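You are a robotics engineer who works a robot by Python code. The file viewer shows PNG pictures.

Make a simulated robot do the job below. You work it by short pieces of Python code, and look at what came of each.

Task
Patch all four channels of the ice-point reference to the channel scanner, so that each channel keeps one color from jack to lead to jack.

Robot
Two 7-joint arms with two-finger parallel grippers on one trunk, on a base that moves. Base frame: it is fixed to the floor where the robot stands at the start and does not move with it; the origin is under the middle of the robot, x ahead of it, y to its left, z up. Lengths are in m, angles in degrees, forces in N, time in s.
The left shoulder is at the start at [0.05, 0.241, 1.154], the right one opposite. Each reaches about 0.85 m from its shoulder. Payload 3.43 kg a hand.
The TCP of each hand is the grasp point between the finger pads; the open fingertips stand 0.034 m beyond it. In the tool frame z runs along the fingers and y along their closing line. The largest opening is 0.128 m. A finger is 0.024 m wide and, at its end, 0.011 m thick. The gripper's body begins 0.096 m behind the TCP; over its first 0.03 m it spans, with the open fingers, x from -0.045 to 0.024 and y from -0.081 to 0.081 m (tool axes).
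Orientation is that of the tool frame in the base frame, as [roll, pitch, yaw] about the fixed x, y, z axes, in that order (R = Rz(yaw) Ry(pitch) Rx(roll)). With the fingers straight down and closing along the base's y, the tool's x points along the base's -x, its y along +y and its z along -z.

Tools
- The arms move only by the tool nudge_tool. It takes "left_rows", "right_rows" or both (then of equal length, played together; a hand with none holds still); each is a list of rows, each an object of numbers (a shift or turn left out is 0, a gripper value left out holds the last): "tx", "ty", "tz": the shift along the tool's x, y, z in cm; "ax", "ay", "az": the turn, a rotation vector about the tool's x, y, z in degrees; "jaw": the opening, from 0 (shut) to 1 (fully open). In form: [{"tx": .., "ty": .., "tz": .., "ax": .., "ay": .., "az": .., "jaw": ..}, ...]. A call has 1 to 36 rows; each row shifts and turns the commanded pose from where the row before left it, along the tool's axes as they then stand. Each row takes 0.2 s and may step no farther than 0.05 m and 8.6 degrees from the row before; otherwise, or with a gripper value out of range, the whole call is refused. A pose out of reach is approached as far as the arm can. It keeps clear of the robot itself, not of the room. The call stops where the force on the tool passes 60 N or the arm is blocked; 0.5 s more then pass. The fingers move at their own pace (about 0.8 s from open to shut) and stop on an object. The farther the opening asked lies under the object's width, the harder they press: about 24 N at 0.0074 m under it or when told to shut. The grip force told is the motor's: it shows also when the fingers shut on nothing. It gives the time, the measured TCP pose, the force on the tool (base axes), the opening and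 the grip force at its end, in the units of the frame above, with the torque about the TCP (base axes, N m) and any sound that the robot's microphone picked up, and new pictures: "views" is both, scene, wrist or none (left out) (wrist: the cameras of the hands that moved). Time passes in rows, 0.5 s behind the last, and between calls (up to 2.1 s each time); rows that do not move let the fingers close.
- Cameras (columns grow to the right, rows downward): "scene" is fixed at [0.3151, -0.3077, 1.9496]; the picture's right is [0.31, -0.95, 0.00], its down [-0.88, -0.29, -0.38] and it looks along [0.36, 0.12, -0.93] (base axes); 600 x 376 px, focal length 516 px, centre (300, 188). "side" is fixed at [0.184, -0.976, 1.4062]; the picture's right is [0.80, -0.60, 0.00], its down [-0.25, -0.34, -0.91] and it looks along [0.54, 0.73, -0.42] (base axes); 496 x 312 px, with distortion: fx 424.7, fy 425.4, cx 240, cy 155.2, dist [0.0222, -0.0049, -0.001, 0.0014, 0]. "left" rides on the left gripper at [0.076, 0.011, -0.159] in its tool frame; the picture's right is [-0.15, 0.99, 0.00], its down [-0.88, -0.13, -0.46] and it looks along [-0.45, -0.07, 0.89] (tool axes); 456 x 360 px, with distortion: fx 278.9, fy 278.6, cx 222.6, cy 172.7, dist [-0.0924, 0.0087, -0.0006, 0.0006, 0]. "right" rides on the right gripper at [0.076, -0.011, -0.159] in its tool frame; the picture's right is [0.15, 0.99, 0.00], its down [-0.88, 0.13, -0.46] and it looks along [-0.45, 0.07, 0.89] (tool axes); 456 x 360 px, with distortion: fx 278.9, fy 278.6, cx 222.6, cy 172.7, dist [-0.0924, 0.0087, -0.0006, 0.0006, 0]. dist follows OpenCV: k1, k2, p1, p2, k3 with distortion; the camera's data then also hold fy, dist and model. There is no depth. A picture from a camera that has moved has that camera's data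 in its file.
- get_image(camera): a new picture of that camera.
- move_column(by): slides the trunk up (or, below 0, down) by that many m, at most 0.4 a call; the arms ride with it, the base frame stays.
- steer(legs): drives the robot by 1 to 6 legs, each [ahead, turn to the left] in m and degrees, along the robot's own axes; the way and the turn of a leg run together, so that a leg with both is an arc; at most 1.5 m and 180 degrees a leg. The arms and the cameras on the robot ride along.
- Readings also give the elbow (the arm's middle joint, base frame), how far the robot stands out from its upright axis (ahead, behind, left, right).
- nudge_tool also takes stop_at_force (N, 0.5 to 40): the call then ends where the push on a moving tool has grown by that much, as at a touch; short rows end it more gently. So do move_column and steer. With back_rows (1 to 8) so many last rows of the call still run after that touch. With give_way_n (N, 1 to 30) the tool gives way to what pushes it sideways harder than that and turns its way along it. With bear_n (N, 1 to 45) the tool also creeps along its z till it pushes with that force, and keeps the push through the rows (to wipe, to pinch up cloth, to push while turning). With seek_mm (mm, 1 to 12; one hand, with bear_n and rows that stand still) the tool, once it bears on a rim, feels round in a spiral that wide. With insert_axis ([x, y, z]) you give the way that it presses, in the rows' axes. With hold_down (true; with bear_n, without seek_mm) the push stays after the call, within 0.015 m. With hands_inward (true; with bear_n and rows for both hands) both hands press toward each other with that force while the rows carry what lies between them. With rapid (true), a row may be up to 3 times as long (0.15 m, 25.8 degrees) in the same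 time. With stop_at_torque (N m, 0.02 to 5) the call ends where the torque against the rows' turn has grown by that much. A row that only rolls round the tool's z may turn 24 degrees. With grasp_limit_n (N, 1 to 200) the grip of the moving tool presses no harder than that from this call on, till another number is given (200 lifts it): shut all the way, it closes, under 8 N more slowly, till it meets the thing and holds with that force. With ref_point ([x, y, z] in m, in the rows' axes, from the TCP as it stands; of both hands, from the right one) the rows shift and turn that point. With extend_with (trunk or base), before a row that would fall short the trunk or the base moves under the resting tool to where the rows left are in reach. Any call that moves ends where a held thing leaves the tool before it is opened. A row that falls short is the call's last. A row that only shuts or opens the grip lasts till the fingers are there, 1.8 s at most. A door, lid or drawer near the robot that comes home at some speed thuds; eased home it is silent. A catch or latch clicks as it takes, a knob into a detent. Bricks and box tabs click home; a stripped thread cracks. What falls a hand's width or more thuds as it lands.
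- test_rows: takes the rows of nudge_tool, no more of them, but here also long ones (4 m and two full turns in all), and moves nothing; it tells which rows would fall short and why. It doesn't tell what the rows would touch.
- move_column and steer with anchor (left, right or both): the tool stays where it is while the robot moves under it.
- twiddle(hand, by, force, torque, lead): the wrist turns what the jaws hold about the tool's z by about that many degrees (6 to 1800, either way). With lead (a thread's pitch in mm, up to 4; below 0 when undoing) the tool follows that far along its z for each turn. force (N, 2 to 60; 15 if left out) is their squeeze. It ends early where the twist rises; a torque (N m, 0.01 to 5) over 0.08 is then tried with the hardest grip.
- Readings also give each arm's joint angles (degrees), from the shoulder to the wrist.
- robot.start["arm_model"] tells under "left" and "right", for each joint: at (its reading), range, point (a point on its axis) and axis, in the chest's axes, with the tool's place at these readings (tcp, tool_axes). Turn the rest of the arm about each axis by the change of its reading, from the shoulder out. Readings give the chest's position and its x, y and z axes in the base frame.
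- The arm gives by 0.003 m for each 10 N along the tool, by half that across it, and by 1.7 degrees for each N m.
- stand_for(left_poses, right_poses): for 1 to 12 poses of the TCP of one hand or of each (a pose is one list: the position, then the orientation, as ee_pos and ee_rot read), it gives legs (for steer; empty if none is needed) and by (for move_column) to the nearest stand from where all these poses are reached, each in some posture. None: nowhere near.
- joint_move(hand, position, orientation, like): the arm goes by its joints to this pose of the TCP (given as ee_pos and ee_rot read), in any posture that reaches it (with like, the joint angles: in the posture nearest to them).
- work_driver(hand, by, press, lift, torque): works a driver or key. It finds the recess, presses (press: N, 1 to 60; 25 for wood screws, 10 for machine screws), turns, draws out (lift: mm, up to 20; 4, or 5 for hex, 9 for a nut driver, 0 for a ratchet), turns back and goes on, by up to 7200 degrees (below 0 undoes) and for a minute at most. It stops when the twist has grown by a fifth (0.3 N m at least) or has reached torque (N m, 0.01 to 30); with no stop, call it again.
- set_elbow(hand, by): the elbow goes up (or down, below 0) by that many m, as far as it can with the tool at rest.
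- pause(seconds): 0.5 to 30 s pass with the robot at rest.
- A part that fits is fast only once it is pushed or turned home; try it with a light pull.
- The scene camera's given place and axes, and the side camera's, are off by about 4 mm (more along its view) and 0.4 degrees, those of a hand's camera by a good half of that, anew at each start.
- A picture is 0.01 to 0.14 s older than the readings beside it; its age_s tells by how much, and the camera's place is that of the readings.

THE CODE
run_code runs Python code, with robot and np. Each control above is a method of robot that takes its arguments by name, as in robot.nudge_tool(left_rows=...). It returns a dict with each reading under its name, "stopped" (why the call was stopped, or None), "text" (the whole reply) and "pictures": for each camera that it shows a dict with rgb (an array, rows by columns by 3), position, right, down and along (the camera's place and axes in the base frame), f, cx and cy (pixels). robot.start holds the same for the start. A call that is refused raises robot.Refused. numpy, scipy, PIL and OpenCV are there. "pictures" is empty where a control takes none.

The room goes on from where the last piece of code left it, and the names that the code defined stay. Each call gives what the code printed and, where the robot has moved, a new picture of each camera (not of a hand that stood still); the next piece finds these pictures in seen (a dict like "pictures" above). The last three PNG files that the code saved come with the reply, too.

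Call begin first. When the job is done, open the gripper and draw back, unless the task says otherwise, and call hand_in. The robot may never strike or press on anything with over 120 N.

Request:
begin()

```text
The code runs in /workdir/runs/start0.
time: 0.0
left_ee_pos: [0.4385, 0.0393, 1.1193]
left_ee_rot: [180.0, 0.0, -179.9]
left_ft_force: [0.7, -0.2, -0.4]
left_moment: [-0.02, 0.02, -0.03]
left_grip_width: 0.1279
left_gripper_force: 0.2
left_joint angles: [114.3, 15.9, -85.5, 83.2, 112.4, -103.3, 70.9]
left_elbow: [0.3272, 0.3073, 1.2798]
right_ee_pos: [0.2943, -0.229, 1.1574]
right_ee_rot: [180.0, 0.0, 179.8]
right_ft_force: [-0.2, -0.7, 0.3]
right_moment: [0.0, 0.03, 0.02]
right_grip_width: 0.1283
right_gripper_force: 0.0
right_joint angles: [-8.8, 133.4, 45.3, 119.6, -37.9, 90.8, -128.3]
right_elbow: [0.0988, -0.4551, 1.3748]
trunk travel left (down, up): [-0.325, 0.076]
robot x, y, heading: [0.0015, 0.0032, -0.1]
stands out: [0.484, 0.28, 0.368, 0.528]
chest position: [0.0001, -0.0008, 1.1527]
chest axes: [[1.0, 0.0, 0.0], [0.0, 1.0, 0.0], [0.0, 0.0, 1.0]]
at 0 s; pictures: scene, right, left, side
```

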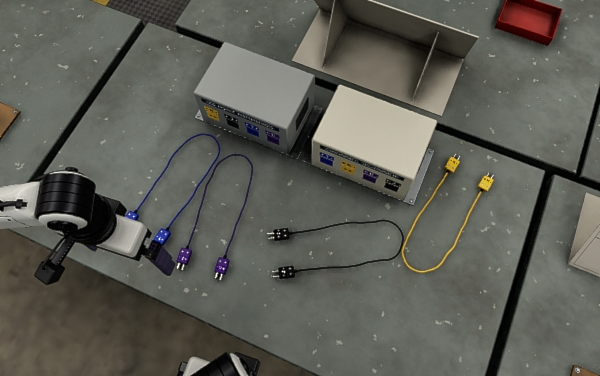

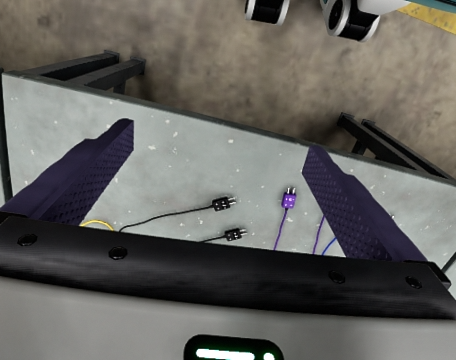

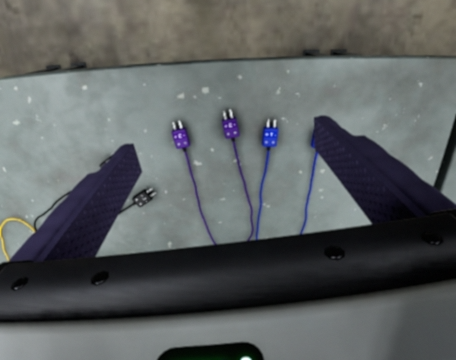

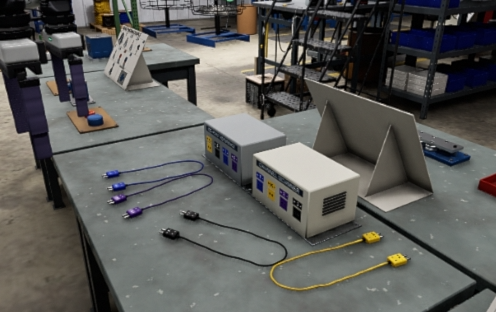

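```python
import cv2, json
from PIL import Image
print(robot.start.keys())
print(robot.start['text'])
print(robot.start['arm_model'])
for k,p in robot.start['pictures'].items():
    print(k,{a:b for a,b in p.items() if a!='rgb'})
def crop(img,x0,y0,x1,y1,s,name):
    c=img[y0:y1,x0:x1]
    Image.fromarray(cv2.resize(c,None,fx=s,fy=s,interpolation=cv2.INTER_CUBIC)).save(name)
P=robot.start['pictures']
crop(P['scene']['rgb'],180,30,450,220,4,'a.png')
crop(P['side']['rgb'],180,100,420,280,4,'b.png')
crop(P['scene']['rgb'],100,120,520,300,3,'c.png')
```

```text
dict_keys(['stopped', 'text', 'time', 'left_ee_pos', 'left_ee_rot', 'left_ft_force', 'left_moment', 'left_grip_width', 'left_gripper_force', 'left_joint angles', 'left_elbow', 'right_ee_pos', 'right_ee_rot', 'right_ft_force', 'right_moment', 'right_grip_width', 'right_gripper_force', 'right_joint angles', 'right_elbow', 'trunk travel left (down, up)', 'robot x, y, heading', 'stands out', 'chest position', 'chest axes', 'pictures', 'arm_model'])
time: 0.0
left_ee_pos: [0.4385, 0.0393, 1.1193]
left_ee_rot: [180.0, 0.0, -179.9]
left_ft_force: [0.7, -0.2, -0.4]
left_moment: [-0.02, 0.02, -0.03]
left_grip_width: 0.1279
left_gripper_force: 0.2
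left_joint angles: [114.3, 15.9, -85.5, 83.2, 112.4, -103.3, 70.9]
left_elbow: [0.3272, 0.3073, 1.2798]
right_ee_pos: [0.2943, -0.229, 1.1574]
right_ee_rot: [180.0, 0.0, 179.8]
right_ft_force: [-0.2, -0.7, 0.3]
right_moment: [0.0, 0.03, 0.02]
right_grip_width: 0.1283
right_gripper_force: 0.0
right_joint angles: [-8.8, 133.4, 45.3, 119.6, -37.9, 90.8, -128.3]
right_elbow: [0.0988, -0.4551, 1.3748]
trunk travel left (down, up): [-0.325, 0.076]
robot x, y, heading: [0.0015, 0.0032, -0.1]
stands out: [0.484, 0.28, 0.368, 0.528]
chest position: [0.0001, -0.0008, 1.1527]
chest axes: [[1.0, 0.0, 0.0], [0.0, 1.0, 0.0], [0.0, 0.0, 1.0]]
{'left': {'at': [114.28, 15.9, -85.51, 83.19, 112.4, -103.25, 70.86], 'range': [[-66.0, 170.0], [-23.0, 147.0], [-147.0, 147.0], [2.0, 144.0], [-164.0, 164.0], [-115.0, 115.0], [-172.0, 172.0]], 'point': [[0.05, 0.1768, 0.0], [0.05, 0.2412, 0.0], [0.1315, 0.2666, 0.0368], [0.3261, 0.3069, 0.1263], [0.3736, 0.2263, 0.1557], [0.4387, 0.0387, 0.2025], [0.4387, 0.0387, 0.1475]], 'axis': [[0.0, -1.0, 0.0], [-0.4112, 0.0, 0.9115], [-0.8767, -0.2739, -0.3955], [0.4295, -0.0752, -0.8999], [-0.3192, 0.9196, -0.2292], [-0.9447, -0.3279, -0.0001], [0.0, -0.0001, 1.0]], 'slides': [False, False, False, False, False, False, False], 'tcp': [0.4388, 0.0387, -0.0335], 'tool_axes': [[-1.0, -0.0001, 0.0], [-0.0001, 1.0, 0.0001], [0.0, 0.0001, -1.0]]}, 'right': {'at': [-8.84, 133.4, 45.33, 119.62, -37.92, 90.76, -128.3], 'range': [[-66.0, 170.0], [-23.0, 147.0], [-147.0, 147.0], [2.0, 144.0], [-164.0, 164.0], [-115.0, 115.0], [-172.0, 172.0]], 'point': [[0.05, -0.1767, 0.0], [0.05, -0.2411, 0.0], [0.0598, -0.3087, 0.0631], [0.0982, -0.4566, 0.2185], [0.1673, -0.3892, 0.2357], [0.2939, -0.2292, 0.2386], [0.294, -0.2292, 0.1836]], 'axis': [[0.0, -1.0, 0.0], [-0.9881, 0.0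, 0.1537], [0.1056, -0.7265, 0.6789], [-0.6242, 0.483, 0.614], [0.6207, 0.7839, 0.0144], [-0.784, 0.6208, -0.0006], [0.0012, 0.0005, -1.0]], 'slides': [False, False, False, False, False, False, False], 'tcp': [0.2942, -0.2291, 0.0026], 'tool_axes': [[-1.0, 0.0013, -0.0012], [0.0013, 1.0, 0.0005], [0.0012, 0.0005, -1.0]]}}
scene {'position': array([ 0.3151, -0.3077,  1.9496]), 'right': array([ 0.3094, -0.9509,  0.    ]), 'down': array([-0.8796, -0.2862, -0.38  ]), 'along': array([ 0.3613,  0.1175, -0.925 ]), 'f': 516.5, 'cx': 300.0, 'cy': 188.0, 'age_s': 0.094}
right {'position': array([ 0.2184, -0.2407,  1.3159]), 'right': array([-0.1441,  0.9896, -0.    ]), 'down': array([0.8808, 0.1282, 0.4559]), 'along': array([ 0.4511,  0.0657, -0.8901]), 'f': 278.9, 'cx': 222.6, 'cy': 172.7, 'fy': 278.6, 'dist': array([-0.0924,  0.0087, -0.0006,  0.0006,  0.    ]), 'model': 'radial', 'age_s': 0.039}
left {'position': array([0.3615, 0.0483, 1.2798]), 'right': array([0.1448, 0.9894, 0.0012]), 'down': array([ 0.8809, -0.1295,  0.4551]), 'along': array([ 0.4505, -0.0648, -0.8904]), 'f': 278.9, 'cx': 222.6, 'cy': 172.7, 'fy': 278.6, 'dist': array([-0.0924,  0.0087, -0.0006,  0.0006,  0.    ]), 'model': 'radial', 'age_s': 0.019}
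side {'position': array([ 0.184 , -0.976 ,  1.4062]), 'right': array([ 0.8003, -0.5996,  0.    ]), 'down': array([-0.2516, -0.3358, -0.9077]), 'along': array([ 0.5442,  0.7265, -0.4196]), 'f': 424.7, 'cx': 240.0, 'cy': 155.2, 'fy': 425.4, 'dist': array([ 0.0222, -0.0049, -0.001 ,  0.0014,  0.    ]), 'model': 'radial', 'age_s': 0.079}
at 0 s; pictures: a.png, b.png, c.png
```

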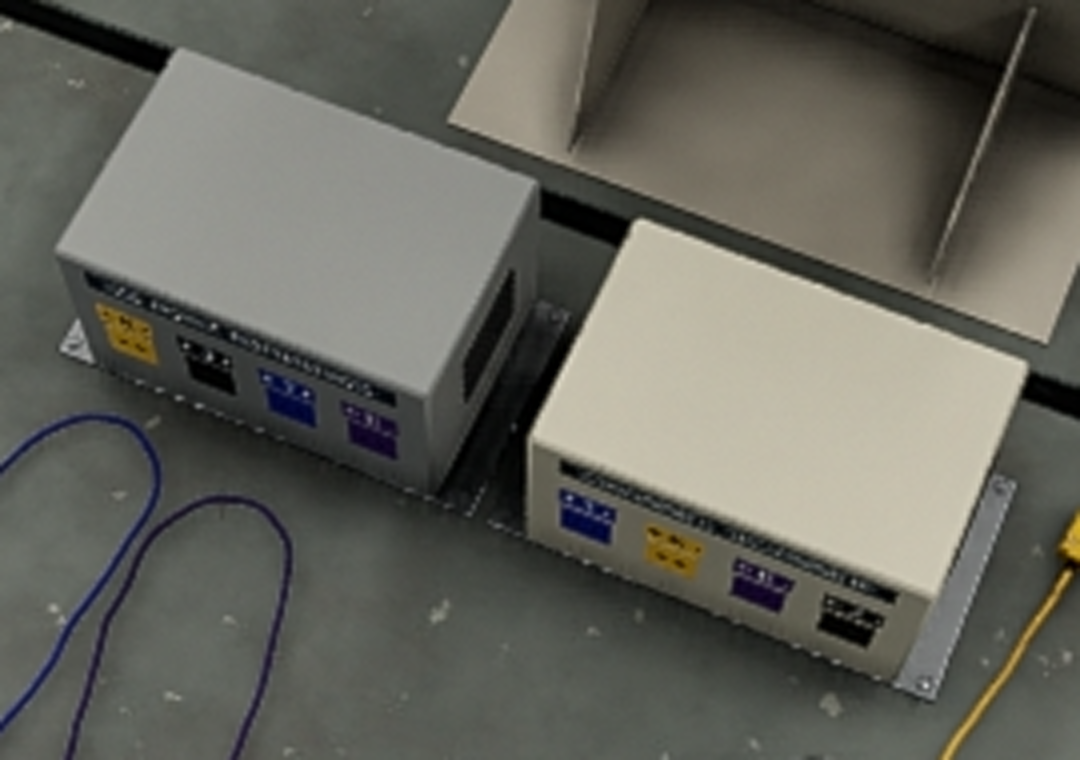

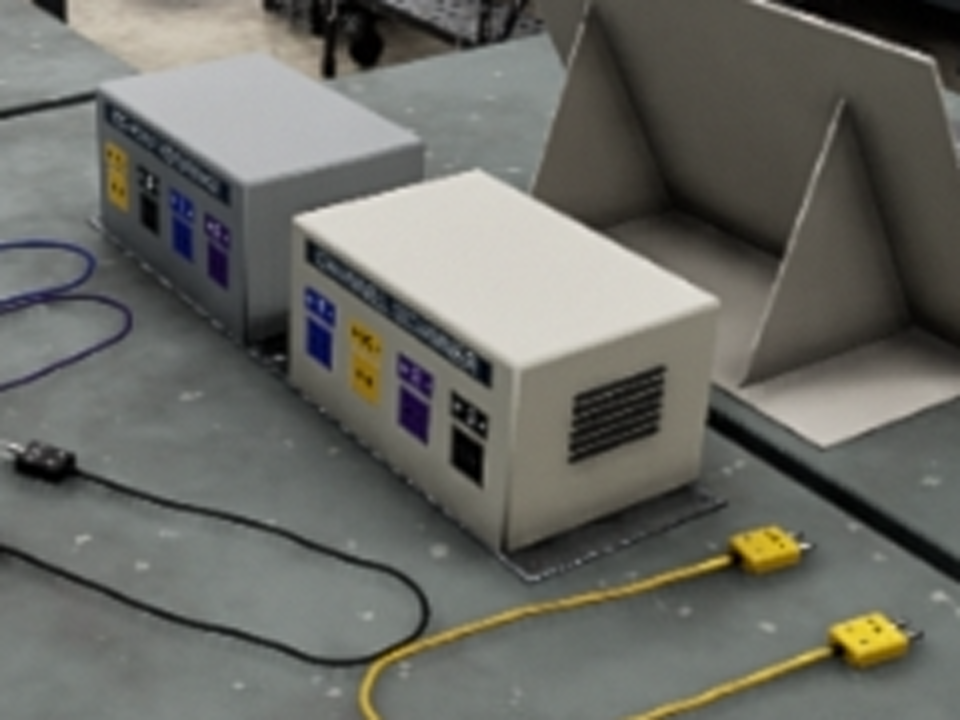

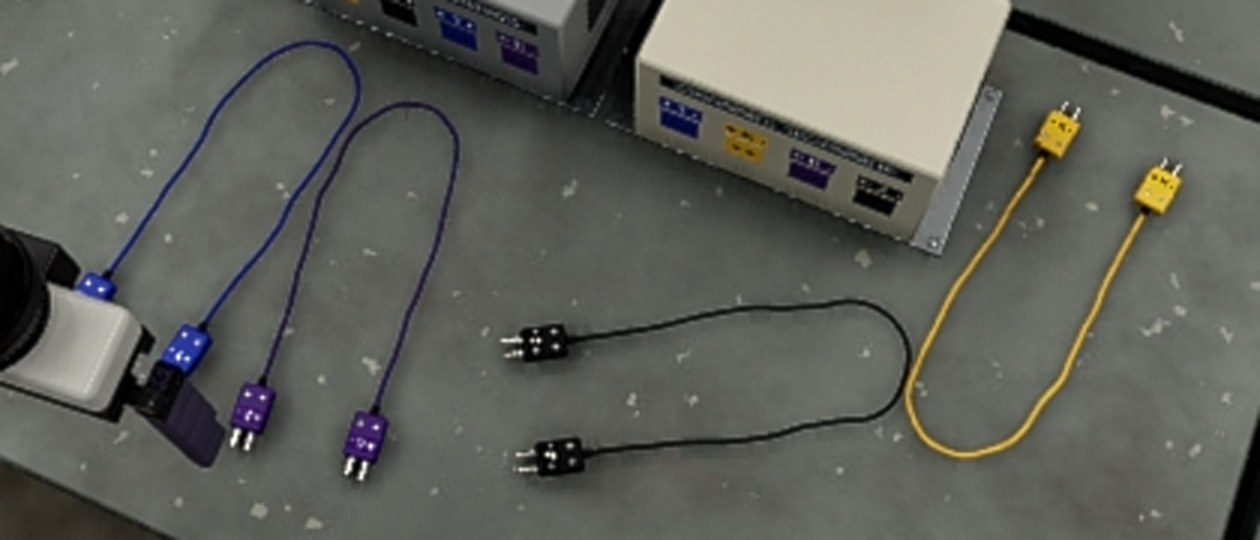

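```python
from scipy.spatial.transform import Rotation as Rot
np.set_printoptions(precision=4,suppress=True,linewidth=150)
def camR(p):
    R=np.array([p['right'],p['down'],p['along']],float).T
    U,S,Vt=np.linalg.svd(R); return U@Vt
def camK(p):
    return np.array([[p['f'],0,p['cx']],[0,p.get('fy',p['f']),p['cy']],[0,0,1.]]), np.array(p.get('dist',np.zeros(5)),float)
def ray(p,u,v):
    K,D=camK(p)
    x=cv2.undistortPointsIter(np.array([[[u,v]]],float),K,D,None,None,(3,50,1e-9))[0,0]
    d=camR(p)@np.array([x[0],x[1],1.]); return np.array(p['position'],float),d/np.linalg.norm(d)
def proj(p,X):
    K,D=camK(p); X=np.atleast_2d(X).astype(float)
    Xc=(X-np.array(p['position']))@camR(p)
    return cv2.projectPoints(Xc,np.zeros(3),np.zeros(3),K,D)[0][:,0,:]
def tri(obs):
    A=np.zeros((3,3));b=np.zeros(3);rs=[]
    for p,u,v in obs:
        o,d=ray(p,u,v);M=np.eye(3)-np.outer(d,d);A+=M;b+=M@o;rs.append((o,M))
    X=np.linalg.solve(A,b); return X,[round(float(np.linalg.norm(M@(X-o))),4) for o,M in rs]
def onz(p,u,v,z):
    o,d=ray(p,u,v); return o+d*(z-o[2])/d[2]
def onplane(p,u,v,X0,n):
    o,d=ray(p,u,v); return o+d*((X0-o)@n)/(d@n)
S0,D0=P['scene'],P['side']
def a(u,v): return (S0,180+(u+.5)/4-.5,30+(v+.5)/4-.5)
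def b(u,v): return (D0,180+(u+.5)/4-.5,100+(v+.5)/4-.5)
def c(u,v): return (S0,100+(u+.5)/3-.5,120+(v+.5)/3-.5)
pts={'g_tfl':((57,252),(97,92)),'g_tfr':((426,394),(243,186)),'g_tbr':((540,182),(423,140)),'g_tbl':((178,48),(265,55)),
'w_tfl':((528,437),(293,217)),'w_tfr':((934,596),(514,366)),'w_tbr':((1028,364),(719,300)),'w_tbl':((637,220),(476,170)),
'plate_fr':((934,698),(528,580)),'plate_br':((1016,484),(727,503)),
'gY':((133,347),(119,192)),'gK':((213,378),(150,215)),'gB':((293,410),(183,240)),'gP':((374,443),(218,266)),
'wB':((588,527),(320,343)),'wY':((673,562),(366,380)),'wP':((760,595),(415,418)),'wK':((846,630),(467,460))}
for k,(u,v) in pts.items(): print(k,*tri([a(*u),b(*v)]))
print('Y1',*tri([c(1057,133),b(766,547)]))
print('Y2',*tri([c(1158,190),b(869,638)]))
print('K1',*tri([c(545,343),b(45,460)]))
print('K2',*tri([c(560,457),(D0,170,234)]))
print('P1',*tri([c(366,438),(D0,134,212)]))
print('P2',*tri([c(253,407),(D0,118,199)]))
print('B1',*tri([c(186,350),(D0,117,186)]))
```

```text
g_tfl [0.8673 0.1314 0.9235] [0.0002, 0.0002]
g_tfr [ 0.8406 -0.1032  0.9298] [0.0012, 0.0012]
g_tbr [ 0.9924 -0.1225  0.9338] [0.001, 0.001]
g_tbl [1.0249 0.1156 0.9258] [0.0017, 0.0017]
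w_tfl [ 0.8335 -0.1664  0.9305] [0.0002, 0.0002]
w_tfr [ 0.8067 -0.4018  0.933 ] [0.0013, 0.0013]
w_tbr [ 0.9615 -0.4193  0.9336] [0.001, 0.001]
w_tbl [ 0.9868 -0.1837  0.9317] [0.0005, 0.0005]
plate_fr [ 0.8042 -0.4285  0.8041] [0.002, 0.002]
plate_br [ 0.9601 -0.4451  0.8025] [0.0005, 0.0005]
gY [0.8592 0.0922 0.8505] [0.0009, 0.0009]
gK [0.8532 0.0379 0.8517] [0.0005, 0.0005]
gB [ 0.8473 -0.0157  0.8521] [0.0005, 0.0005]
gP [ 0.8408 -0.0696  0.8533] [0.0005, 0.0005]
wB [ 0.826  -0.207   0.8547] [0.0001, 0.0001]
wY [ 0.8207 -0.2604  0.8529] [0.0001, 0.0001]
wP [ 0.8157 -0.3137  0.8525] [0.0007, 0.0007]
wK [ 0.8102 -0.3664  0.8512] [0.001, 0.001]
Y1 [ 0.9339 -0.4943  0.8092] [0.0012, 0.0012]
Y2 [ 0.9091 -0.581   0.8098] [0.0012, 0.0012]
K1 [ 0.6388 -0.1574  0.809 ] [0.0004, 0.0004]
K2 [ 0.5583 -0.1961  0.8055] [0.0004, 0.0004]
P1 [ 0.5281 -0.0533  0.806 ] [0.001, 0.001]
P2 [0.5229 0.0377 0.8043] [0.0004, 0.0004]
B1 [0.5475 0.103  0.8082] [0.0007, 0.0007]
at 0 s; pictures: none, as the robot has not moved
```

```python
for uv in [(0,218),(100,270),(200,325),(290,375)]: print(onz(S0,*uv,0.80))
for uv in [(2,72),(130,102),(300,145),(450,185)]: print('r',onz(P['right'],*uv,0.80))
for uv in [(2,78),(230,60),(450,57)]: print('l',onz(P['left'],*uv,0.80))
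crop(P['side']['rgb'],0,0,180,240,4,'a.png')
crop(P['left']['rgb'],150,90,320,180,6,'b.png')
crop(P['right']['rgb'],0,0,456,260,2.5,'c.png')
ST=dict(robot.start)
def upd(r):
    global ST
    ST.update({k:v for k,v in r.items() if k!='pictures'}); return r
def pose(h):
    return np.array(ST[h+'_ee_pos'],float), Rot.from_euler('xyz',ST[h+'_ee_rot'],degrees=True).as_matrix()
def eul(R): return Rot.from_matrix(R).as_euler('xyz',degrees=True)
def mkrows(p0,R0,p1,R1,step=0.03,astep=6.0,n=None):
    rv=Rot.from_matrix(R0.T@R1).as_rotvec()
    if n is None: n=int(max(1,np.ceil(np.linalg.norm(p1-p0)/step),np.ceil(np.degrees(np.linalg.norm(rv))/astep)))
    rows=[];R=R0.copy();dR=Rot.from_rotvec(rv/n).as_matrix()
    for i in range(n):
        t=R.T@(p1-p0)/n*100;w=np.degrees(rv/n)
        rows.append(dict(tx=float(t[0]),ty=float(t[1]),tz=float(t[2]),ax=float(w[0]),ay=float(w[1]),az=float(w[2])))
        R=R@dR
    return rows
def toolR(yaw,tilt,flip=False):
    # yaw: heading of the way the fingers lean to; tilt from straight down; flip: camera on the leading (upper) side
    f=np.array([np.cos(np.radians(yaw)),np.sin(np.radians(yaw)),0]);up=np.array([0,0,1.]);t=np.radians(tilt)
    z=f*np.sin(t)-up*np.cos(t); x=-(f*np.cos(t)+up*np.sin(t))
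    if flip:x=-x
    return np.array([x,np.cross(z,x),z]).T
print(eul(toolR(0,0)),eul(toolR(-6.5,40)))
for h,y in (('left',0.092),('left',-0.07),('left',-0.26),('right',-0.366),('right',-0.2),('right',-0.07),('right',0.092)):
  for tilt,fl in ((0,0),(30,0),(45,0),(45,1)):
    R=toolR(-6.5,tilt,fl);p=np.array([0.82+0.113*y,y,0.852])-R[:,2]*0.028
    r=robot.stand_for(**{h+'_poses':[list(p)+list(eul(R))]})
    print(h,y,tilt,fl,r['text'].replace('\n',' | ')[:200])
```

```text
[0.4735 0.4852 0.8   ]
[0.434 0.206 0.8  ]
[ 0.3914 -0.0547  0.8   ]
[ 0.355  -0.2727  0.8   ]
r [ 0.3298 -0.6424  0.8   ]
r [ 0.358  -0.3951  0.8   ]
r [ 0.3963 -0.059   0.8   ]
r [0.4368 0.314  0.8   ]
l [ 0.3632 -0.343   0.8   ]
l [0.4028 0.0549 0.8   ]
l [0.4409 0.4301 0.8   ]
[180.   0. 180.] [180.   40.  173.5]
left 0.092 0 0 legs: [[0.0, -18.4], [0.2372, 0.0], [0.0, 3.4]] | by: 0.0
left 0.092 30 0 legs: [[0.225, 0.0]] | by: 0.0
left 0.092 45 0 legs: [[0.15, 0.0]] | by: 0.0
left 0.092 45 1 legs: [[0.15, 0.0]] | by: 0.0
left -0.07 0 0 legs: [[0.0, -45.0], [0.3182, 0.0], [0.0, 30.0]] | by: 0.0
left -0.07 30 0 legs: [[0.0, -18.4], [0.2372, 0.0], [0.0, 18.4]] | by: 0.0
left -0.07 45 0 legs: [[0.0, -26.6], [0.1677, 0.0], [0.0, 26.6]] | by: 0.0
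left -0.07 45 1 legs: [[0.0, -26.6], [0.1677, 0.0], [0.0, 26.6]] | by: 0.0
left -0.26 0 0 legs: [[0.0, -26.6], [0.1677, 0.0], [0.0, -33.4]] | by: 0.0
left -0.26 30 0 legs: [[0.0, -45.0], [0.3182, 0.0], [0.0, 45.0]] | by: 0.0
left -0.26 45 0 legs: [[0.0, -33.7], [0.2704, 0.0], [0.0, 33.7]] | by: 0.0
left -0.26 45 1 legs: [[0.0, -33.7], [0.2704, 0.0], [0.0, 33.7]] | by: 0.0
right -0.366 0 0 legs: [[0.0, -26.6], [0.1677, 0.0], [0.0, 56.6]] | by: 0.0
right -0.366 30 0 legs: [[0.15, 0.0]] | by: 0.0
right -0.366 45 0 legs: [[0.0, -45.0], [0.1061, 0.0], [0.0, 45.0]] | by: 0.0
right -0.366 45 1 legs: [[0.0, -45.0], [0.1061, 0.0], [0.0, 45.0]] | by: 0.0
right -0.2 0 0 legs: [[0.0, 18.4], [0.2372, 0.0], [0.0, -3.4]] | by: 0.0
right -0.2 30 0 legs: [[0.15, 0.0]] | by: 0.0
right -0.2 45 0 legs: [[0.075, 0.0]] | by: -0.1
right -0.2 45 1 legs: [[0.075, 0.0]] | by: -0.1
right -0.07 0 0 legs: [[0.0, 18.4], [0.2372, 0.0], [0.0, -3.4]] | by: 0.0
right -0.07 30 0 legs: [[0.0, 45.0], [0.2121, 0.0], [0.0, -45.0]] | by: 0.0
right -0.07 45 0 legs: [[0.15, 0.0]] | by: 0.0
right -0.07 45 1 legs: [[0.15, 0.0]] | by: 0.0
right 0.092 0 0 legs: [[0.0, 45.0], [0.3182, 0.0], [0.0, -30.0]] | by: 0.0
right 0.092 30 0 legs: [[0.0, 45.0], [0.2121, 0.0], [0.0, -30.0]] | by: 0.0
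right 0.092 45 0 legs: [[0.0, 18.4], [0.2372, 0.0], [0.0, -18.4]] | by: 0.0
right 0.092 45 1 legs: [[0.0, 18.4], [0.2372, 0.0], [0.0, -18.4]] | by: 0.0
at 0 s; pictures: scene, side, a.png, b.png, c.png
```

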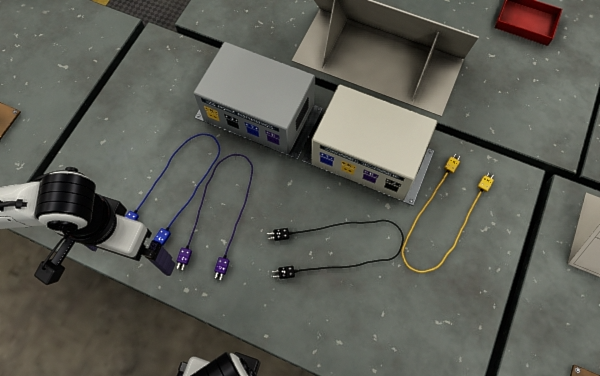

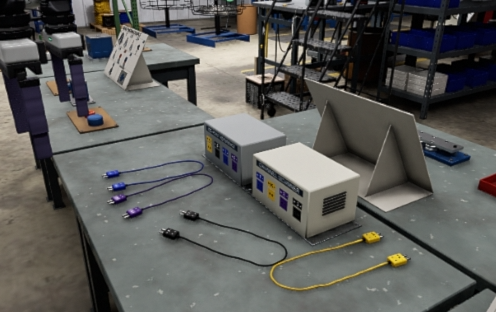

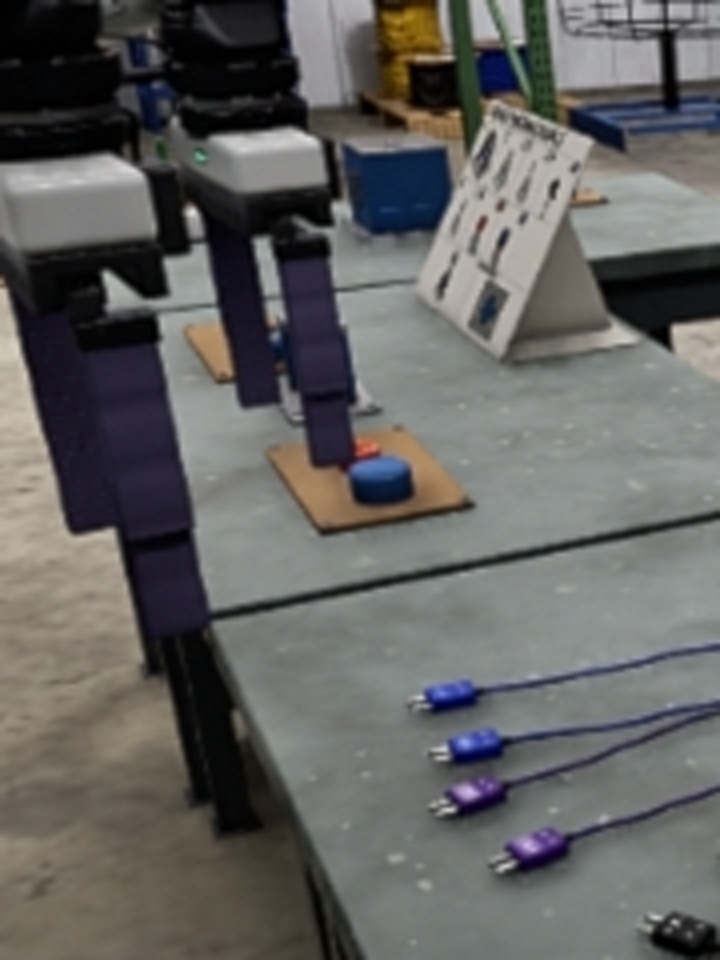

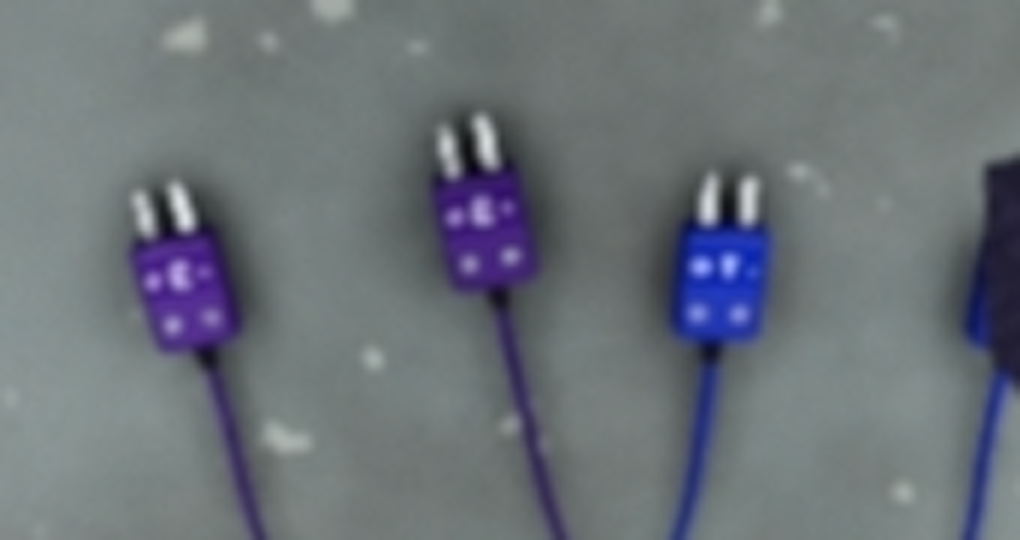

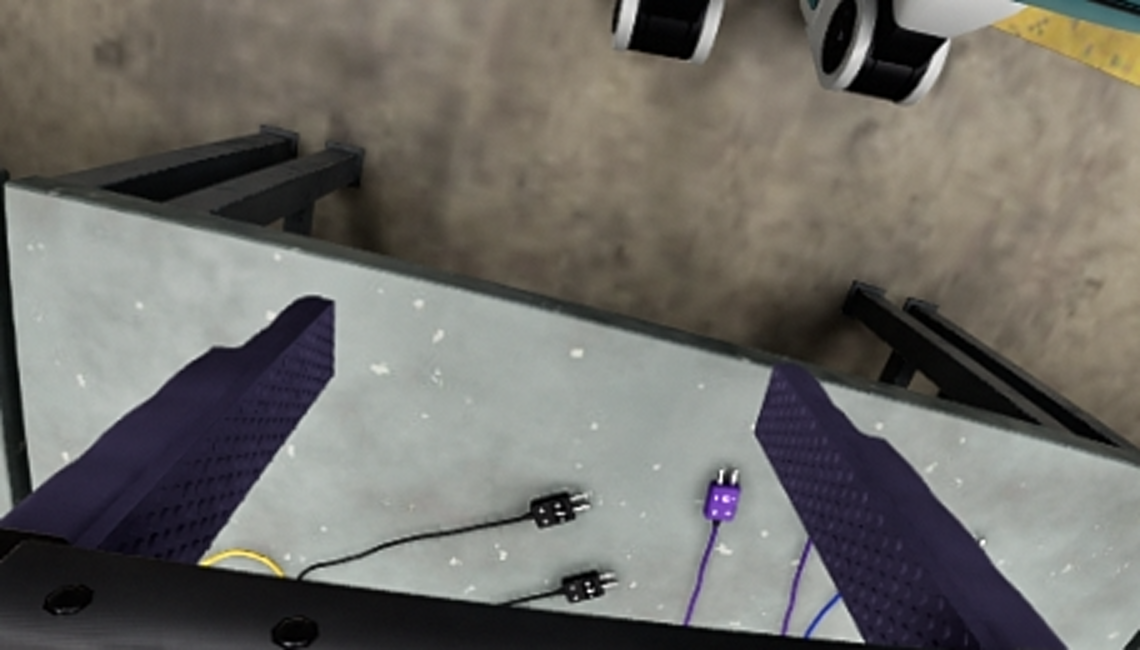

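```python
def show(r,h=None):
    for k in ('time','stopped'): print(k,r.get(k),end='; ')
    print()
    for hh in ([h] if h else ['left','right']):
        print(hh,'pos',r[hh+'_ee_pos'],'rot',r[hh+'_ee_rot'],'F',r[hh+'_ft_force'],'M',r[hh+'_moment'],'w',r[hh+'_grip_width'],r[hh+'_gripper_force'],'\n   q',r[hh+'_joint angles'],'elb',r[hh+'_elbow'])
    std=('time','left_','right_','trunk','robot x','stands','chest')
    ex=[l for l in r['text'].split('\n') if not l.startswith(std)]
    if ex: print('   EXTRA:',ex)
def nud(h,rows,**kw):
    r=None
    for i in range(0,len(rows),36):
        r=upd(robot.nudge_tool(**{h+'_rows':rows[i:i+36]},**kw))
        if r['stopped']: print('STOPPED',r['stopped']);break
    return r
def goto(h,p,R=None,jaw=None,step=0.03,astep=6.0,**kw):
    p0,R0=pose(h)
    rows=mkrows(p0,R0,np.array(p,float),R0 if R is None else R,step,astep)
    if jaw is not None: rows[0]['jaw']=jaw
    return nud(h,rows,**kw)
def pic(c):
    r=robot.get_image(camera=c); return r['pictures'][c]
def big(p,name,s=2.5,box=None):
    im=p['rgb']
    if box is None: box=(0,0,im.shape[1],im.shape[0])
    crop(im,*box,s,name)
r=nud('right',[dict(az=15)]*12);show(r,'right')
B1=pic('right');big(B1,'a.png',2)
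print({a:b for a,b in B1.items() if a!='rgb'})
```

```text
time 2.9; stopped None; 
right pos [0.294, -0.2291, 1.1578] rot [-179.9, 0.1, -0.3] F [0.6, -0.1, 0.0] M [-0.02, -0.02, 0.01] w 0.1283 0.1 
   q [-5.1, 136.2, 40.3, 119.5, -35.6, 88.5, 48.6] elb [0.0831, -0.4485, 1.3824]
   EXTRA: ["right joints allow a turn about the tool's z of: [130.0, -240.0]"]
{'position': array([ 0.3715, -0.2187,  1.3167]), 'right': array([ 0.1412, -0.99  , -0.0014]), 'down': array([-0.881 , -0.1264,  0.456 ]), 'along': array([-0.4517, -0.0632, -0.89  ]), 'f': 278.9, 'cx': 222.6, 'cy': 172.7, 'fy': 278.6, 'dist': array([-0.0924,  0.0087, -0.0006,  0.0006,  0.    ]), 'model': 'radial', 'age_s': 0.046}
at 3 s; pictures: scene, right, side, a.png
```

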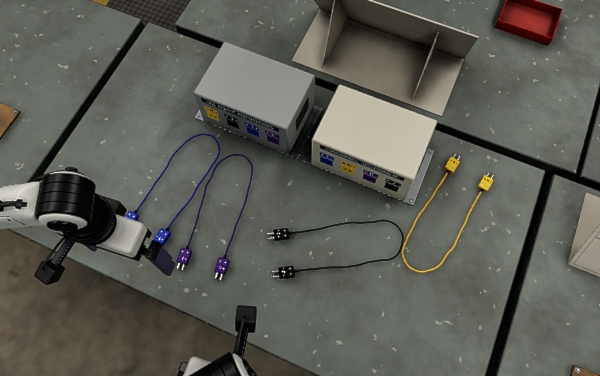

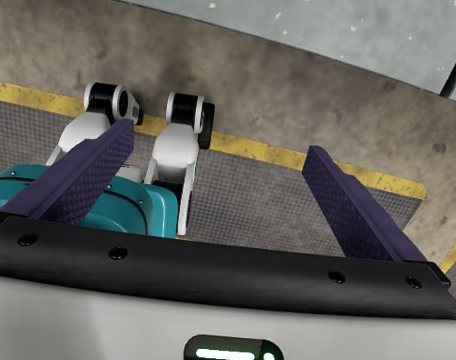

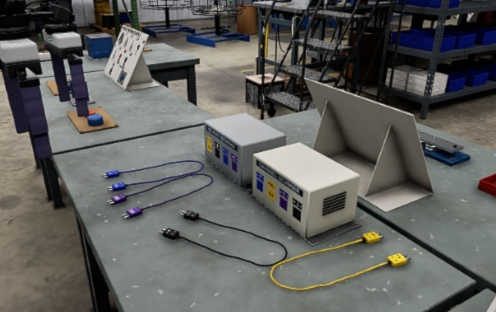

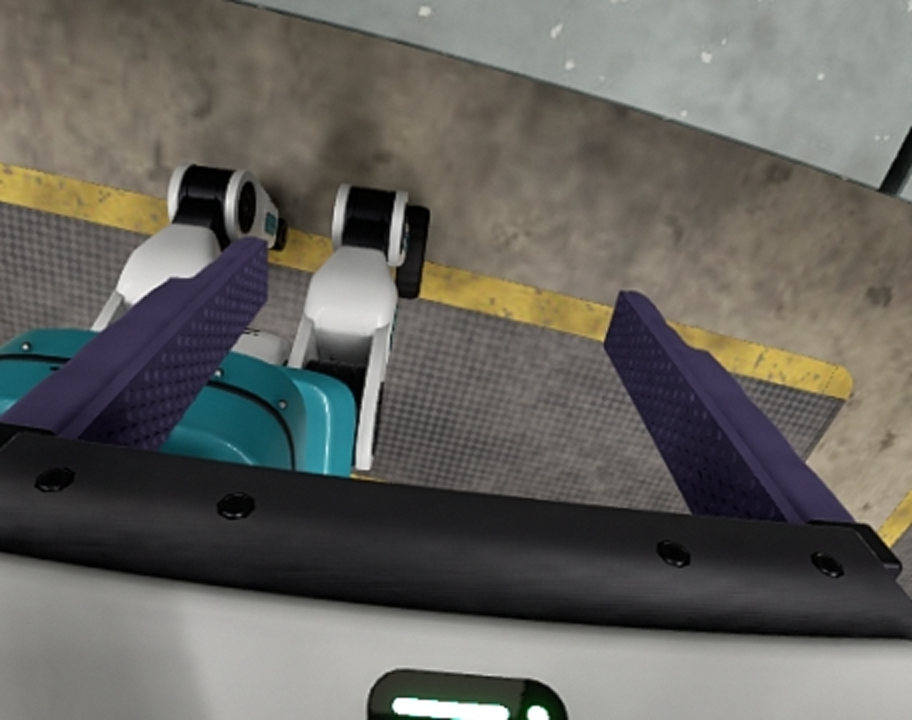

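```python
print('rknee',tri([(P['right'],266,22),(B1,185,94)]))
print('lknee',tri([(P['right'],350,39),(B1,104,84)]))
print('teal',tri([(P['right'],400,2),(B1,50,168)]))
for z in (0.6,0.7,0.8,0.9): print(z,onz(B1,50,168,z),onz(B1,150,188,z))
print('leg foot',onz(P['right'],138,65,0),onz(P['right'],346,120,0))
AM=robot.start['arm_model']
def fk(h,q,chest):
    m=AM[h];T=np.eye(4);Js=[];pts=[]
    for i in range(7):
        ax=np.array(m['axis'][i]);ax/=np.linalg.norm(ax);pt=np.array(m['point'][i])
        Js.append((T[:3,:3]@ax,T[:3,:3]@pt+T[:3,3]))
        Ri=Rot.from_rotvec(ax*np.radians(q[i]-m['at'][i])).as_matrix()
        Ti=np.eye(4);Ti[:3,:3]=Ri;Ti[:3,3]=pt-Ri@pt;T=T@Ti
    cp,cR=chest
    p=cR@(T[:3,:3]@np.array(m['tcp'])+T[:3,3])+cp;R=cR@T[:3,:3]@np.array(m['tool_axes']).T
    Js=[(cR@a_,cR@b_+cp) for a_,b_ in Js]
    return p,R,Js
def chest(): return np.array(ST['chest position']),np.array(ST['chest axes']).T
p,R,_=fk('right',ST['right_joint angles'],chest());print(p,eul(R))
def ik(h,p,R,ch,q0,it=60,center=True):
    rng=np.array(AM[h]['range']);mid=rng.mean(1);half=(rng[:,1]-rng[:,0])/2;q=np.array(q0,float)
    for k in range(it):
        pp,RR,Js=fk(h,q,ch)
        e=np.r_[p-pp,0.3*Rot.from_matrix(R@RR.T).as_rotvec()]
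        J=np.array([np.r_[np.cross(a_,pp-b_),0.3*a_] for a_,b_ in Js]).T
        Ji=J.T@np.linalg.inv(J@J.T+1e-4*np.eye(6))
        dq=Ji@e
        if center and k<it-8:
            u=(q-mid)/half; dq+=(np.eye(7)-Ji@J)@(-0.5*u**5)
        dq*=min(1,0.3/np.abs(dq).max());q=np.clip(q+np.degrees(dq),rng[:,0],rng[:,1])
    pp,RR,Js=fk(h,q,ch);err=np.linalg.norm(np.r_[p-pp,0.3*Rot.from_matrix(R@RR.T).as_rotvec()])
    return q,err,np.minimum(q-rng[:,0],rng[:,1]-q).min(),Js[3][1]
def allik(h,p,R,ch,n=8,seed=0):
    rs=np.random.RandomState(seed);rng=np.array(AM[h]['range']);out=[]
    for i in range(n):
        q0=ST[h+'_joint angles'] if i==0 else rng[:,0]+(0.15+0.7*rs.rand(7))*(rng[:,1]-rng[:,0])
        q,e,m,el=ik(h,p,R,ch,q0)
        if e<0.002 and not any(np.abs(q-o[0]).max()<25 for o in out): out.append((q,m,el))
    return out
ch=(np.array([0.2,-0.023,1.153]),Rot.from_euler('z',-6.5,degrees=True).as_matrix())
for nm,tp,yaw,tilt in [('wK',(0.785,-0.363,0.852),-6.5,30),('gP',(0.815,-0.067,0.852),-6.5,30),('P1',(0.528,-0.053,0.805),185,30),('K1',(0.639,-0.157,0.805),80,30),('Y2',(0.909,-0.581,0.805),0,30)]:
    R=toolR(yaw,tilt);p=np.array(tp)-R[:,2]*0.028
    print(nm)
    for q,m,el in allik('right',p,R,ch): print('  ',q.round(0),round(m),el)
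```

```text
rknee (array([ 0.1671, -0.1167,  0.3706]), [0.0022, 0.0022])
lknee (array([0.1708, 0.1481, 0.393 ]), [0.0012, 0.0012])
teal (array([0.1464, 0.0004, 0.931 ]), [0.0246, 0.0246])
0.6 [-0.0498  0.2414  0.6   ] [-0.0741 -0.0617  0.6   ]
0.7 [0.009  0.1772 0.7   ] [-0.0119 -0.0836  0.7   ]
0.8 [0.0678 0.113  0.8   ] [ 0.0502 -0.1055  0.8   ]
0.9 [0.1265 0.0488 0.9   ] [ 0.1124 -0.1274  0.9   ]
leg foot [ 0.3999 -0.6001  0.    ] [0.5089 0.4159 0.    ]
[ 0.2941 -0.2299  1.1561] [-179.8895    0.0157   -0.2391]
wK
   [-64. 144.  36.  94.  79. -35.  65.] 2 [ 0.4381 -0.4687  1.2519]
   [  86.   50.  -97.   94. -117.   60. -127.] 45 [ 0.41   -0.5152  1.1353]
   [ 59.  46. -59.  94.  50. -76.  42.] 39 [ 0.3974 -0.5007  1.0443]
gP
   [  90.    3. -105.   73. -116.   68. -101.] 26 [ 0.5312 -0.3016  1.1502]
   [ 78.   4. -86.  73.  49. -78.  71.] 27 [ 0.524  -0.3066  1.0894]
P1
   [  84.    3. -104.   76.  -66.   90.   58.] 25 [ 0.5291 -0.2999  1.1149]
   [  78.    4.  -96.   76.  107.  -95. -120.] 20 [ 0.524  -0.3044  1.0879]
K1
   [ 55.  44. -66. 103. -97.  68. 144.] 28 [ 0.396  -0.4917  1.0248]
   [ 54.  44. -65. 103.  82. -69. -37.] 41 [ 0.3948 -0.4902  1.0207]
Y2
at 3 s; pictures: none, as the robot has not moved
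```

```python
r=goto('right',[0.25,-0.27,1.15],toolR(150,20));show(r,'right')
B2=pic('right');big(B2,'a.png',2)
r=goto('right',[0.10,-0.30,1.10],toolR(100,20));show(r,'right')
B3=pic('right');big(B3,'b.png',2)
```

```text
time 4.5; stopped None; 
right pos [0.2479, -0.2705, 1.1505] rot [-179.8, 19.8, -30.0] F [0.3, 0.1, -0.2] M [-0.01, -0.01, 0.02] w 0.1283 0.0 
   q [0.0, 128.6, 25.4, 117.3, -26.5, 98.3, 68.0] elb [0.0668, -0.4769, 1.3537]
   EXTRA: ["right joints allow a turn about the tool's z of: [120.0, -260.0]"]
time 7.3; stopped None; 
right pos [0.104, -0.3015, 1.0984] rot [179.9, 20.0, -79.8] F [0.0, -0.8, 0.3] M [-0.01, 0.07, 0.02] w 0.1283 0.1 
   q [67.2, 145.9, -32.8, 144.0, -23.3, 96.7, 93.3] elb [-0.1768, -0.4243, 1.2636]
   EXTRA: ["right joints allow a turn about the tool's z of: [0.0, -70.0]"]
at 7 s; pictures: scene, right, side, a.png, b.png
```

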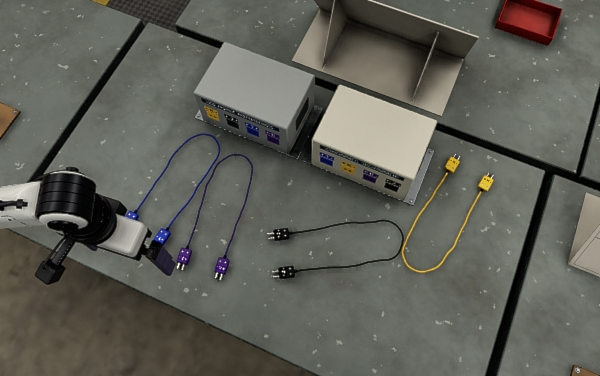

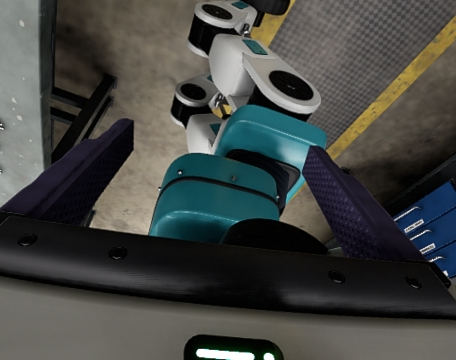

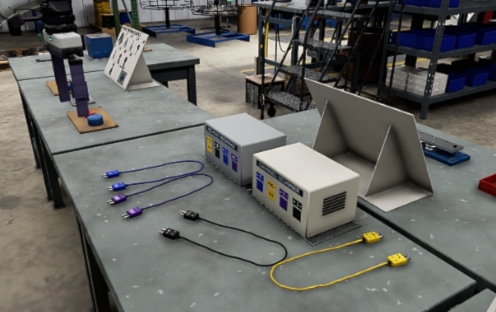

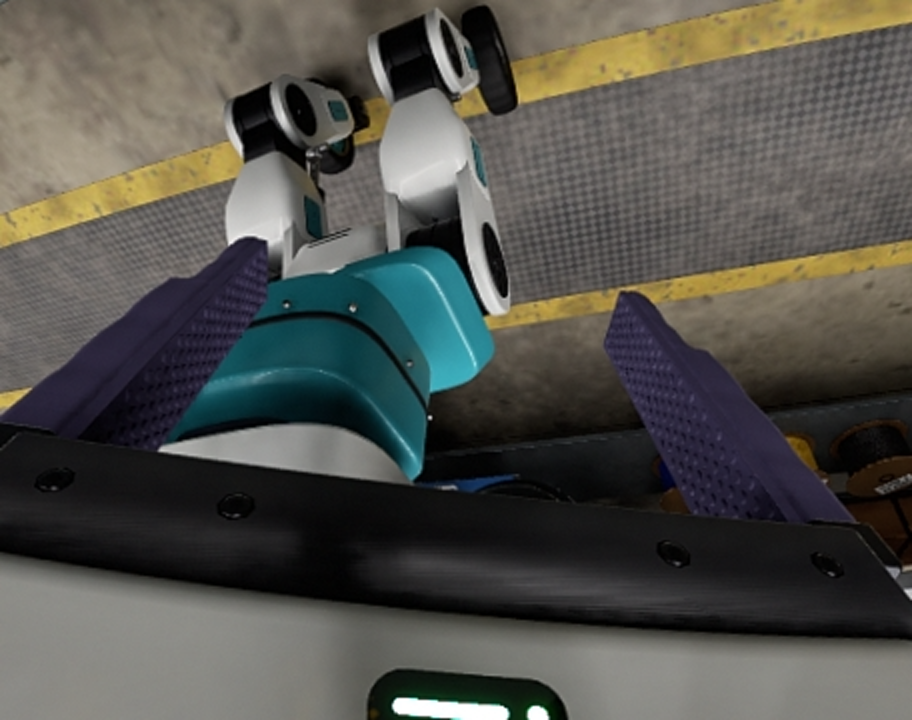

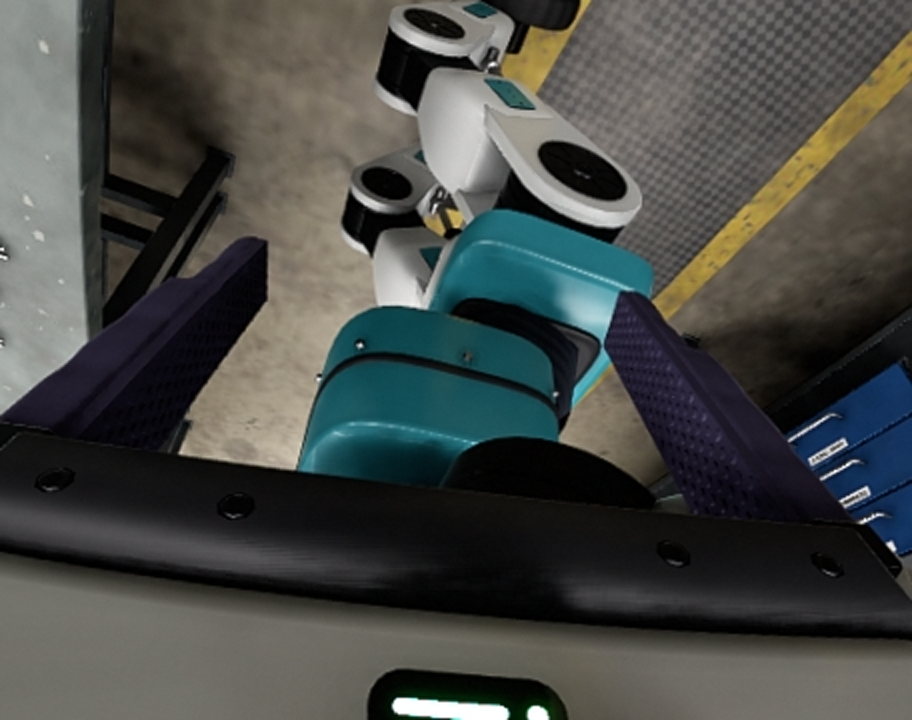

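```python
print('screw',tri([(B2,176,154),(B3,180,172.5),(B1,109,186.5)]))
print('hip corner',tri([(B2,220,128),(B3,240,108)]))
print('hip joint',tri([(B2,245,132),(B3,291,85)]))
ch=(np.array([0.21,-0.13,1.153]),Rot.from_euler('z',-6.5,degrees=True).as_matrix())
L=[('right','wK',(0.785,-0.363,0.852),-6.5),('right','wY',(0.795,-0.257,0.852),-6.5),('right','wB',(0.80,-0.204,0.852),-6.5),('right','gP',(0.815,-0.067,0.852),-6.5),
('right','P1',(0.528,-0.053,0.805),188),('right','K1',(0.639,-0.157,0.805),80),('right','K2',(0.558,-0.196,0.805),80),('right','Y2',(0.909,-0.581,0.805),0),('right','Y1',(0.934,-0.494,0.805),0),
('left','gY',(0.834,0.095,0.852),-6.5),('left','gP',(0.815,-0.067,0.852),-6.5),('left','wB',(0.80,-0.204,0.852),-6.5),('left','P2',(0.523,0.038,0.805),185),('left','B1',(0.547,0.103,0.805),170),('left','B2',(0.56,0.19,0.805),170),('left','K2',(0.558,-0.196,0.805),80)]
for h,nm,tp,yaw in L:
    R=toolR(yaw,30);p=np.array(tp)-R[:,2]*0.028
    print(h,nm)
    for q,m,el in allik(h,p,R,ch,10): print('     ',q.round(0),round(m),el)
```

```text
screw (array([ 0.1088, -0.0847,  0.9195]), [0.0254, 0.0071, 0.0235])
hip corner (array([ 0.0397, -0.1598,  0.8023]), [0.0023, 0.0023])
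hip joint (array([-0.0642, -0.1817,  0.6985]), [0.0046, 0.0046])
right wK
      [  88.   38. -101.   99. -122.   66. -110.] 42 [ 0.4685 -0.5768  1.142 ]
      [ 70.  37. -76.  99.  48. -78.  61.] 37 [ 0.4556 -0.5738  1.0679]
right wY
      [  91.   20. -105.   91. -120.   68. -100.] 42 [ 0.519  -0.4951  1.1543]
      [ 77.  21. -86.  91.  49. -79.  72.] 36 [ 0.5091 -0.4998  1.0867]
right wB
      [  92.   10. -105.   84. -118.   69.  -97.] 33 [ 0.5346 -0.4472  1.1563]
      [ 78.  12. -88.  84.  50. -80.  75.] 35 [ 0.5268 -0.4538  1.0924]
right gP
      [  88.  -15. -103.   55. -115.   71. -102.] 8 [ 0.5351 -0.3074  1.1364]
      [ 78. -15. -87.  55.  49. -78.  73.] 8 [ 0.5306 -0.3104  1.0947]
right P1
      [  80.  -17. -101.   55.  -68.   94.   58.] 6 [ 0.528  -0.298   1.0967]
      [  75.  -17.  -94.   56.  104.  -98. -121.] 6 [ 0.5242 -0.3     1.0775]
right K1
      [  46.   25.  -57.  103. -115.   79.  155.] 17 [ 0.4328 -0.5138  0.9603]
      [ 58.  30. -72. 103.  73. -68. -21.] 41 [ 0.454  -0.5391  1.0096]
right K2
      [  29.   32.  -46.  122. -120.   86.  156.] 16 [ 0.359  -0.5442  0.9251]
      [ 50.  43. -70. 122.  69. -69. -15.] 22 [ 0.3974 -0.5916  1.0031]
right Y2
      [ 68.  28. -53.  35.  61. -58.  -7.] 33 [ 0.4807 -0.5351  1.0568]
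      [ 82.  -3. 102.  35. 107.  54. 132.] 20 [ 0.5366 -0.4146  1.1039]
      [ 61.  19. -13.  35.  28. -66. -16.] 33 [ 0.4878 -0.499   1.0267]
      [ 63.   5.  32.  35. -11. -68. -31.] 28 [ 0.5086 -0.4455  1.0295]
right Y1
      [ 71.  21. -63.  35.  61. -56.   5.] 33 [ 0.5029 -0.4992  1.0637]
      [ 82. -12. 101.  35. 103.  51. 142.] 11 [ 0.539  -0.3663  1.1039]
      [  79.   22.  -92.   35.  -95.   48. -172.] 0 [ 0.5081 -0.5065  1.0957]
      [ 63.  13. -27.  35.  31. -64.  -3.] 33 [ 0.5024 -0.4687  1.0311]
      [ 61.   5.   2.  35.   7. -67. -13.] 28 [ 0.5078 -0.4331  1.0215]
left gY
      [ 68.  55. -74. 100.  56. -68.  47.] 44 [0.4937 0.326  1.0862]
      [-60. 139.  32. 100.  75. -33.  68.] 6 [0.5248 0.2728 1.26  ]
      [  84.   56.  -95.  100. -119.   60. -127.] 44 [0.5016 0.3275 1.1318]
      [ 43.  44. -37. 100.  43. -84.  34.] 31 [0.4781 0.29   0.9937]
      [ -59.  140.   30.  100. -105.   32. -112.] 7 [0.5258 0.2678 1.2654]
left gP
      [ 76.  33. -85.  97.  51. -77.  68.] 38 [0.5661 0.2246 1.0894]
      [  90.   32. -102.   97. -122.   67. -105.] 42 [0.5749 0.2204 1.1464]
left wB
      [ 80.  10. -89.  82.  51. -79.  76.] 33 [0.5925 0.1014 1.097 ]
      [  92.    8. -105.   82. -117.   69.  -97.] 31 [0.5974 0.0932 1.1559]
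left P2
      [  74.   51.  -92.  108.  104.  -90. -112.] 25 [0.5138 0.3081 1.0945]
      [ 79.  51. -98. 108. -74.  87.  67.] 28 [0.5184 0.3066 1.1095]
left B1
      [  84.   53. -104.  104.  -76.   93.   46.] 22 [0.5133 0.3149 1.1254]
      [  79.   53.  -98.  104.  102.  -96. -133.] 19 [0.5094 0.317  1.1121]
left B2
      [105. -23. 132.  99.  49.  66. -55.] 0 [ 0.5584 -0.0343  1.2139]
      [  83.   63. -102.   99.  -80.   97.   33.] 18 [0.4727 0.3518 1.1287]
      [  78.   63.  -97.   99.   98.  -99. -147.] 16 [0.4697 0.3529 1.1191]
left K2
      [  88.  -19. -112.   74.  -86.   99.   -1.] 4 [ 0.5591 -0.0451  1.1379]
at 7 s; pictures: none, as the robot has not moved
```

```python
def jmove(h,p,R,like):
    r=upd(robot.joint_move(hand=h,position=[float(x) for x in p],orientation=[float(x) for x in eul(R)],like=[float(x) for x in like]));return r
r=goto('right',[0.30,-0.30,1.12],toolR(150,10));show(r,'right')
R=toolR(0,30);p=np.array([0.45,-0.28,1.05])
q,e,m,el=ik('right',p,R,chest(),[60,50,-70,110,50,-76,45]);print(q,e,m,el)
r=jmove('right',p,R,q);show(r)
```

```text
time 9.6; stopped None; 
right pos [0.2997, -0.2966, 1.1208] rot [179.8, 9.8, -29.6] F [0.7, -0.2, -0.3] M [-0.02, -0.06, 0.01] w 0.1283 0.1 
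   q [-3.3, 129.9, 23.2, 116.0, -38.0, 91.3, 63.9] elb [0.0799, -0.472, 1.3564]
   EXTRA: ["right joints allow a turn about the tool's z of: [120.0, -250.0]"]
[103.0583  69.8877 -82.8485 128.2903  80.0255 -86.7056  58.3249] 3.4991805243046825e-16 15.709695651103772 [ 0.171  -0.5244  1.1853]
time 14.5; stopped None; 
left pos [0.4385, 0.0393, 1.1193] rot [180.0, 0.0, -179.9] F [0.0, 0.6, 0.8] M [0.0, -0.03, -0.04] w 0.1279 0.0 
   q [114.5, 15.8, -85.3, 82.8, 112.5, -103.6, 70.8] elb [0.3263, 0.3014, 1.2773]
right pos [0.4503, -0.2797, 1.0497] rot [-179.9, 29.9, 179.9] F [0.2, -0.3, -0.7] M [0.07, -0.01, 0.0] w 0.1283 0.0 
   q [100.4, 69.3, -79.1, 128.0, 80.1, -88.5, 58.3] elb [0.1756, -0.5274, 1.1778]
at 14 s; pictures: scene, right, side
```

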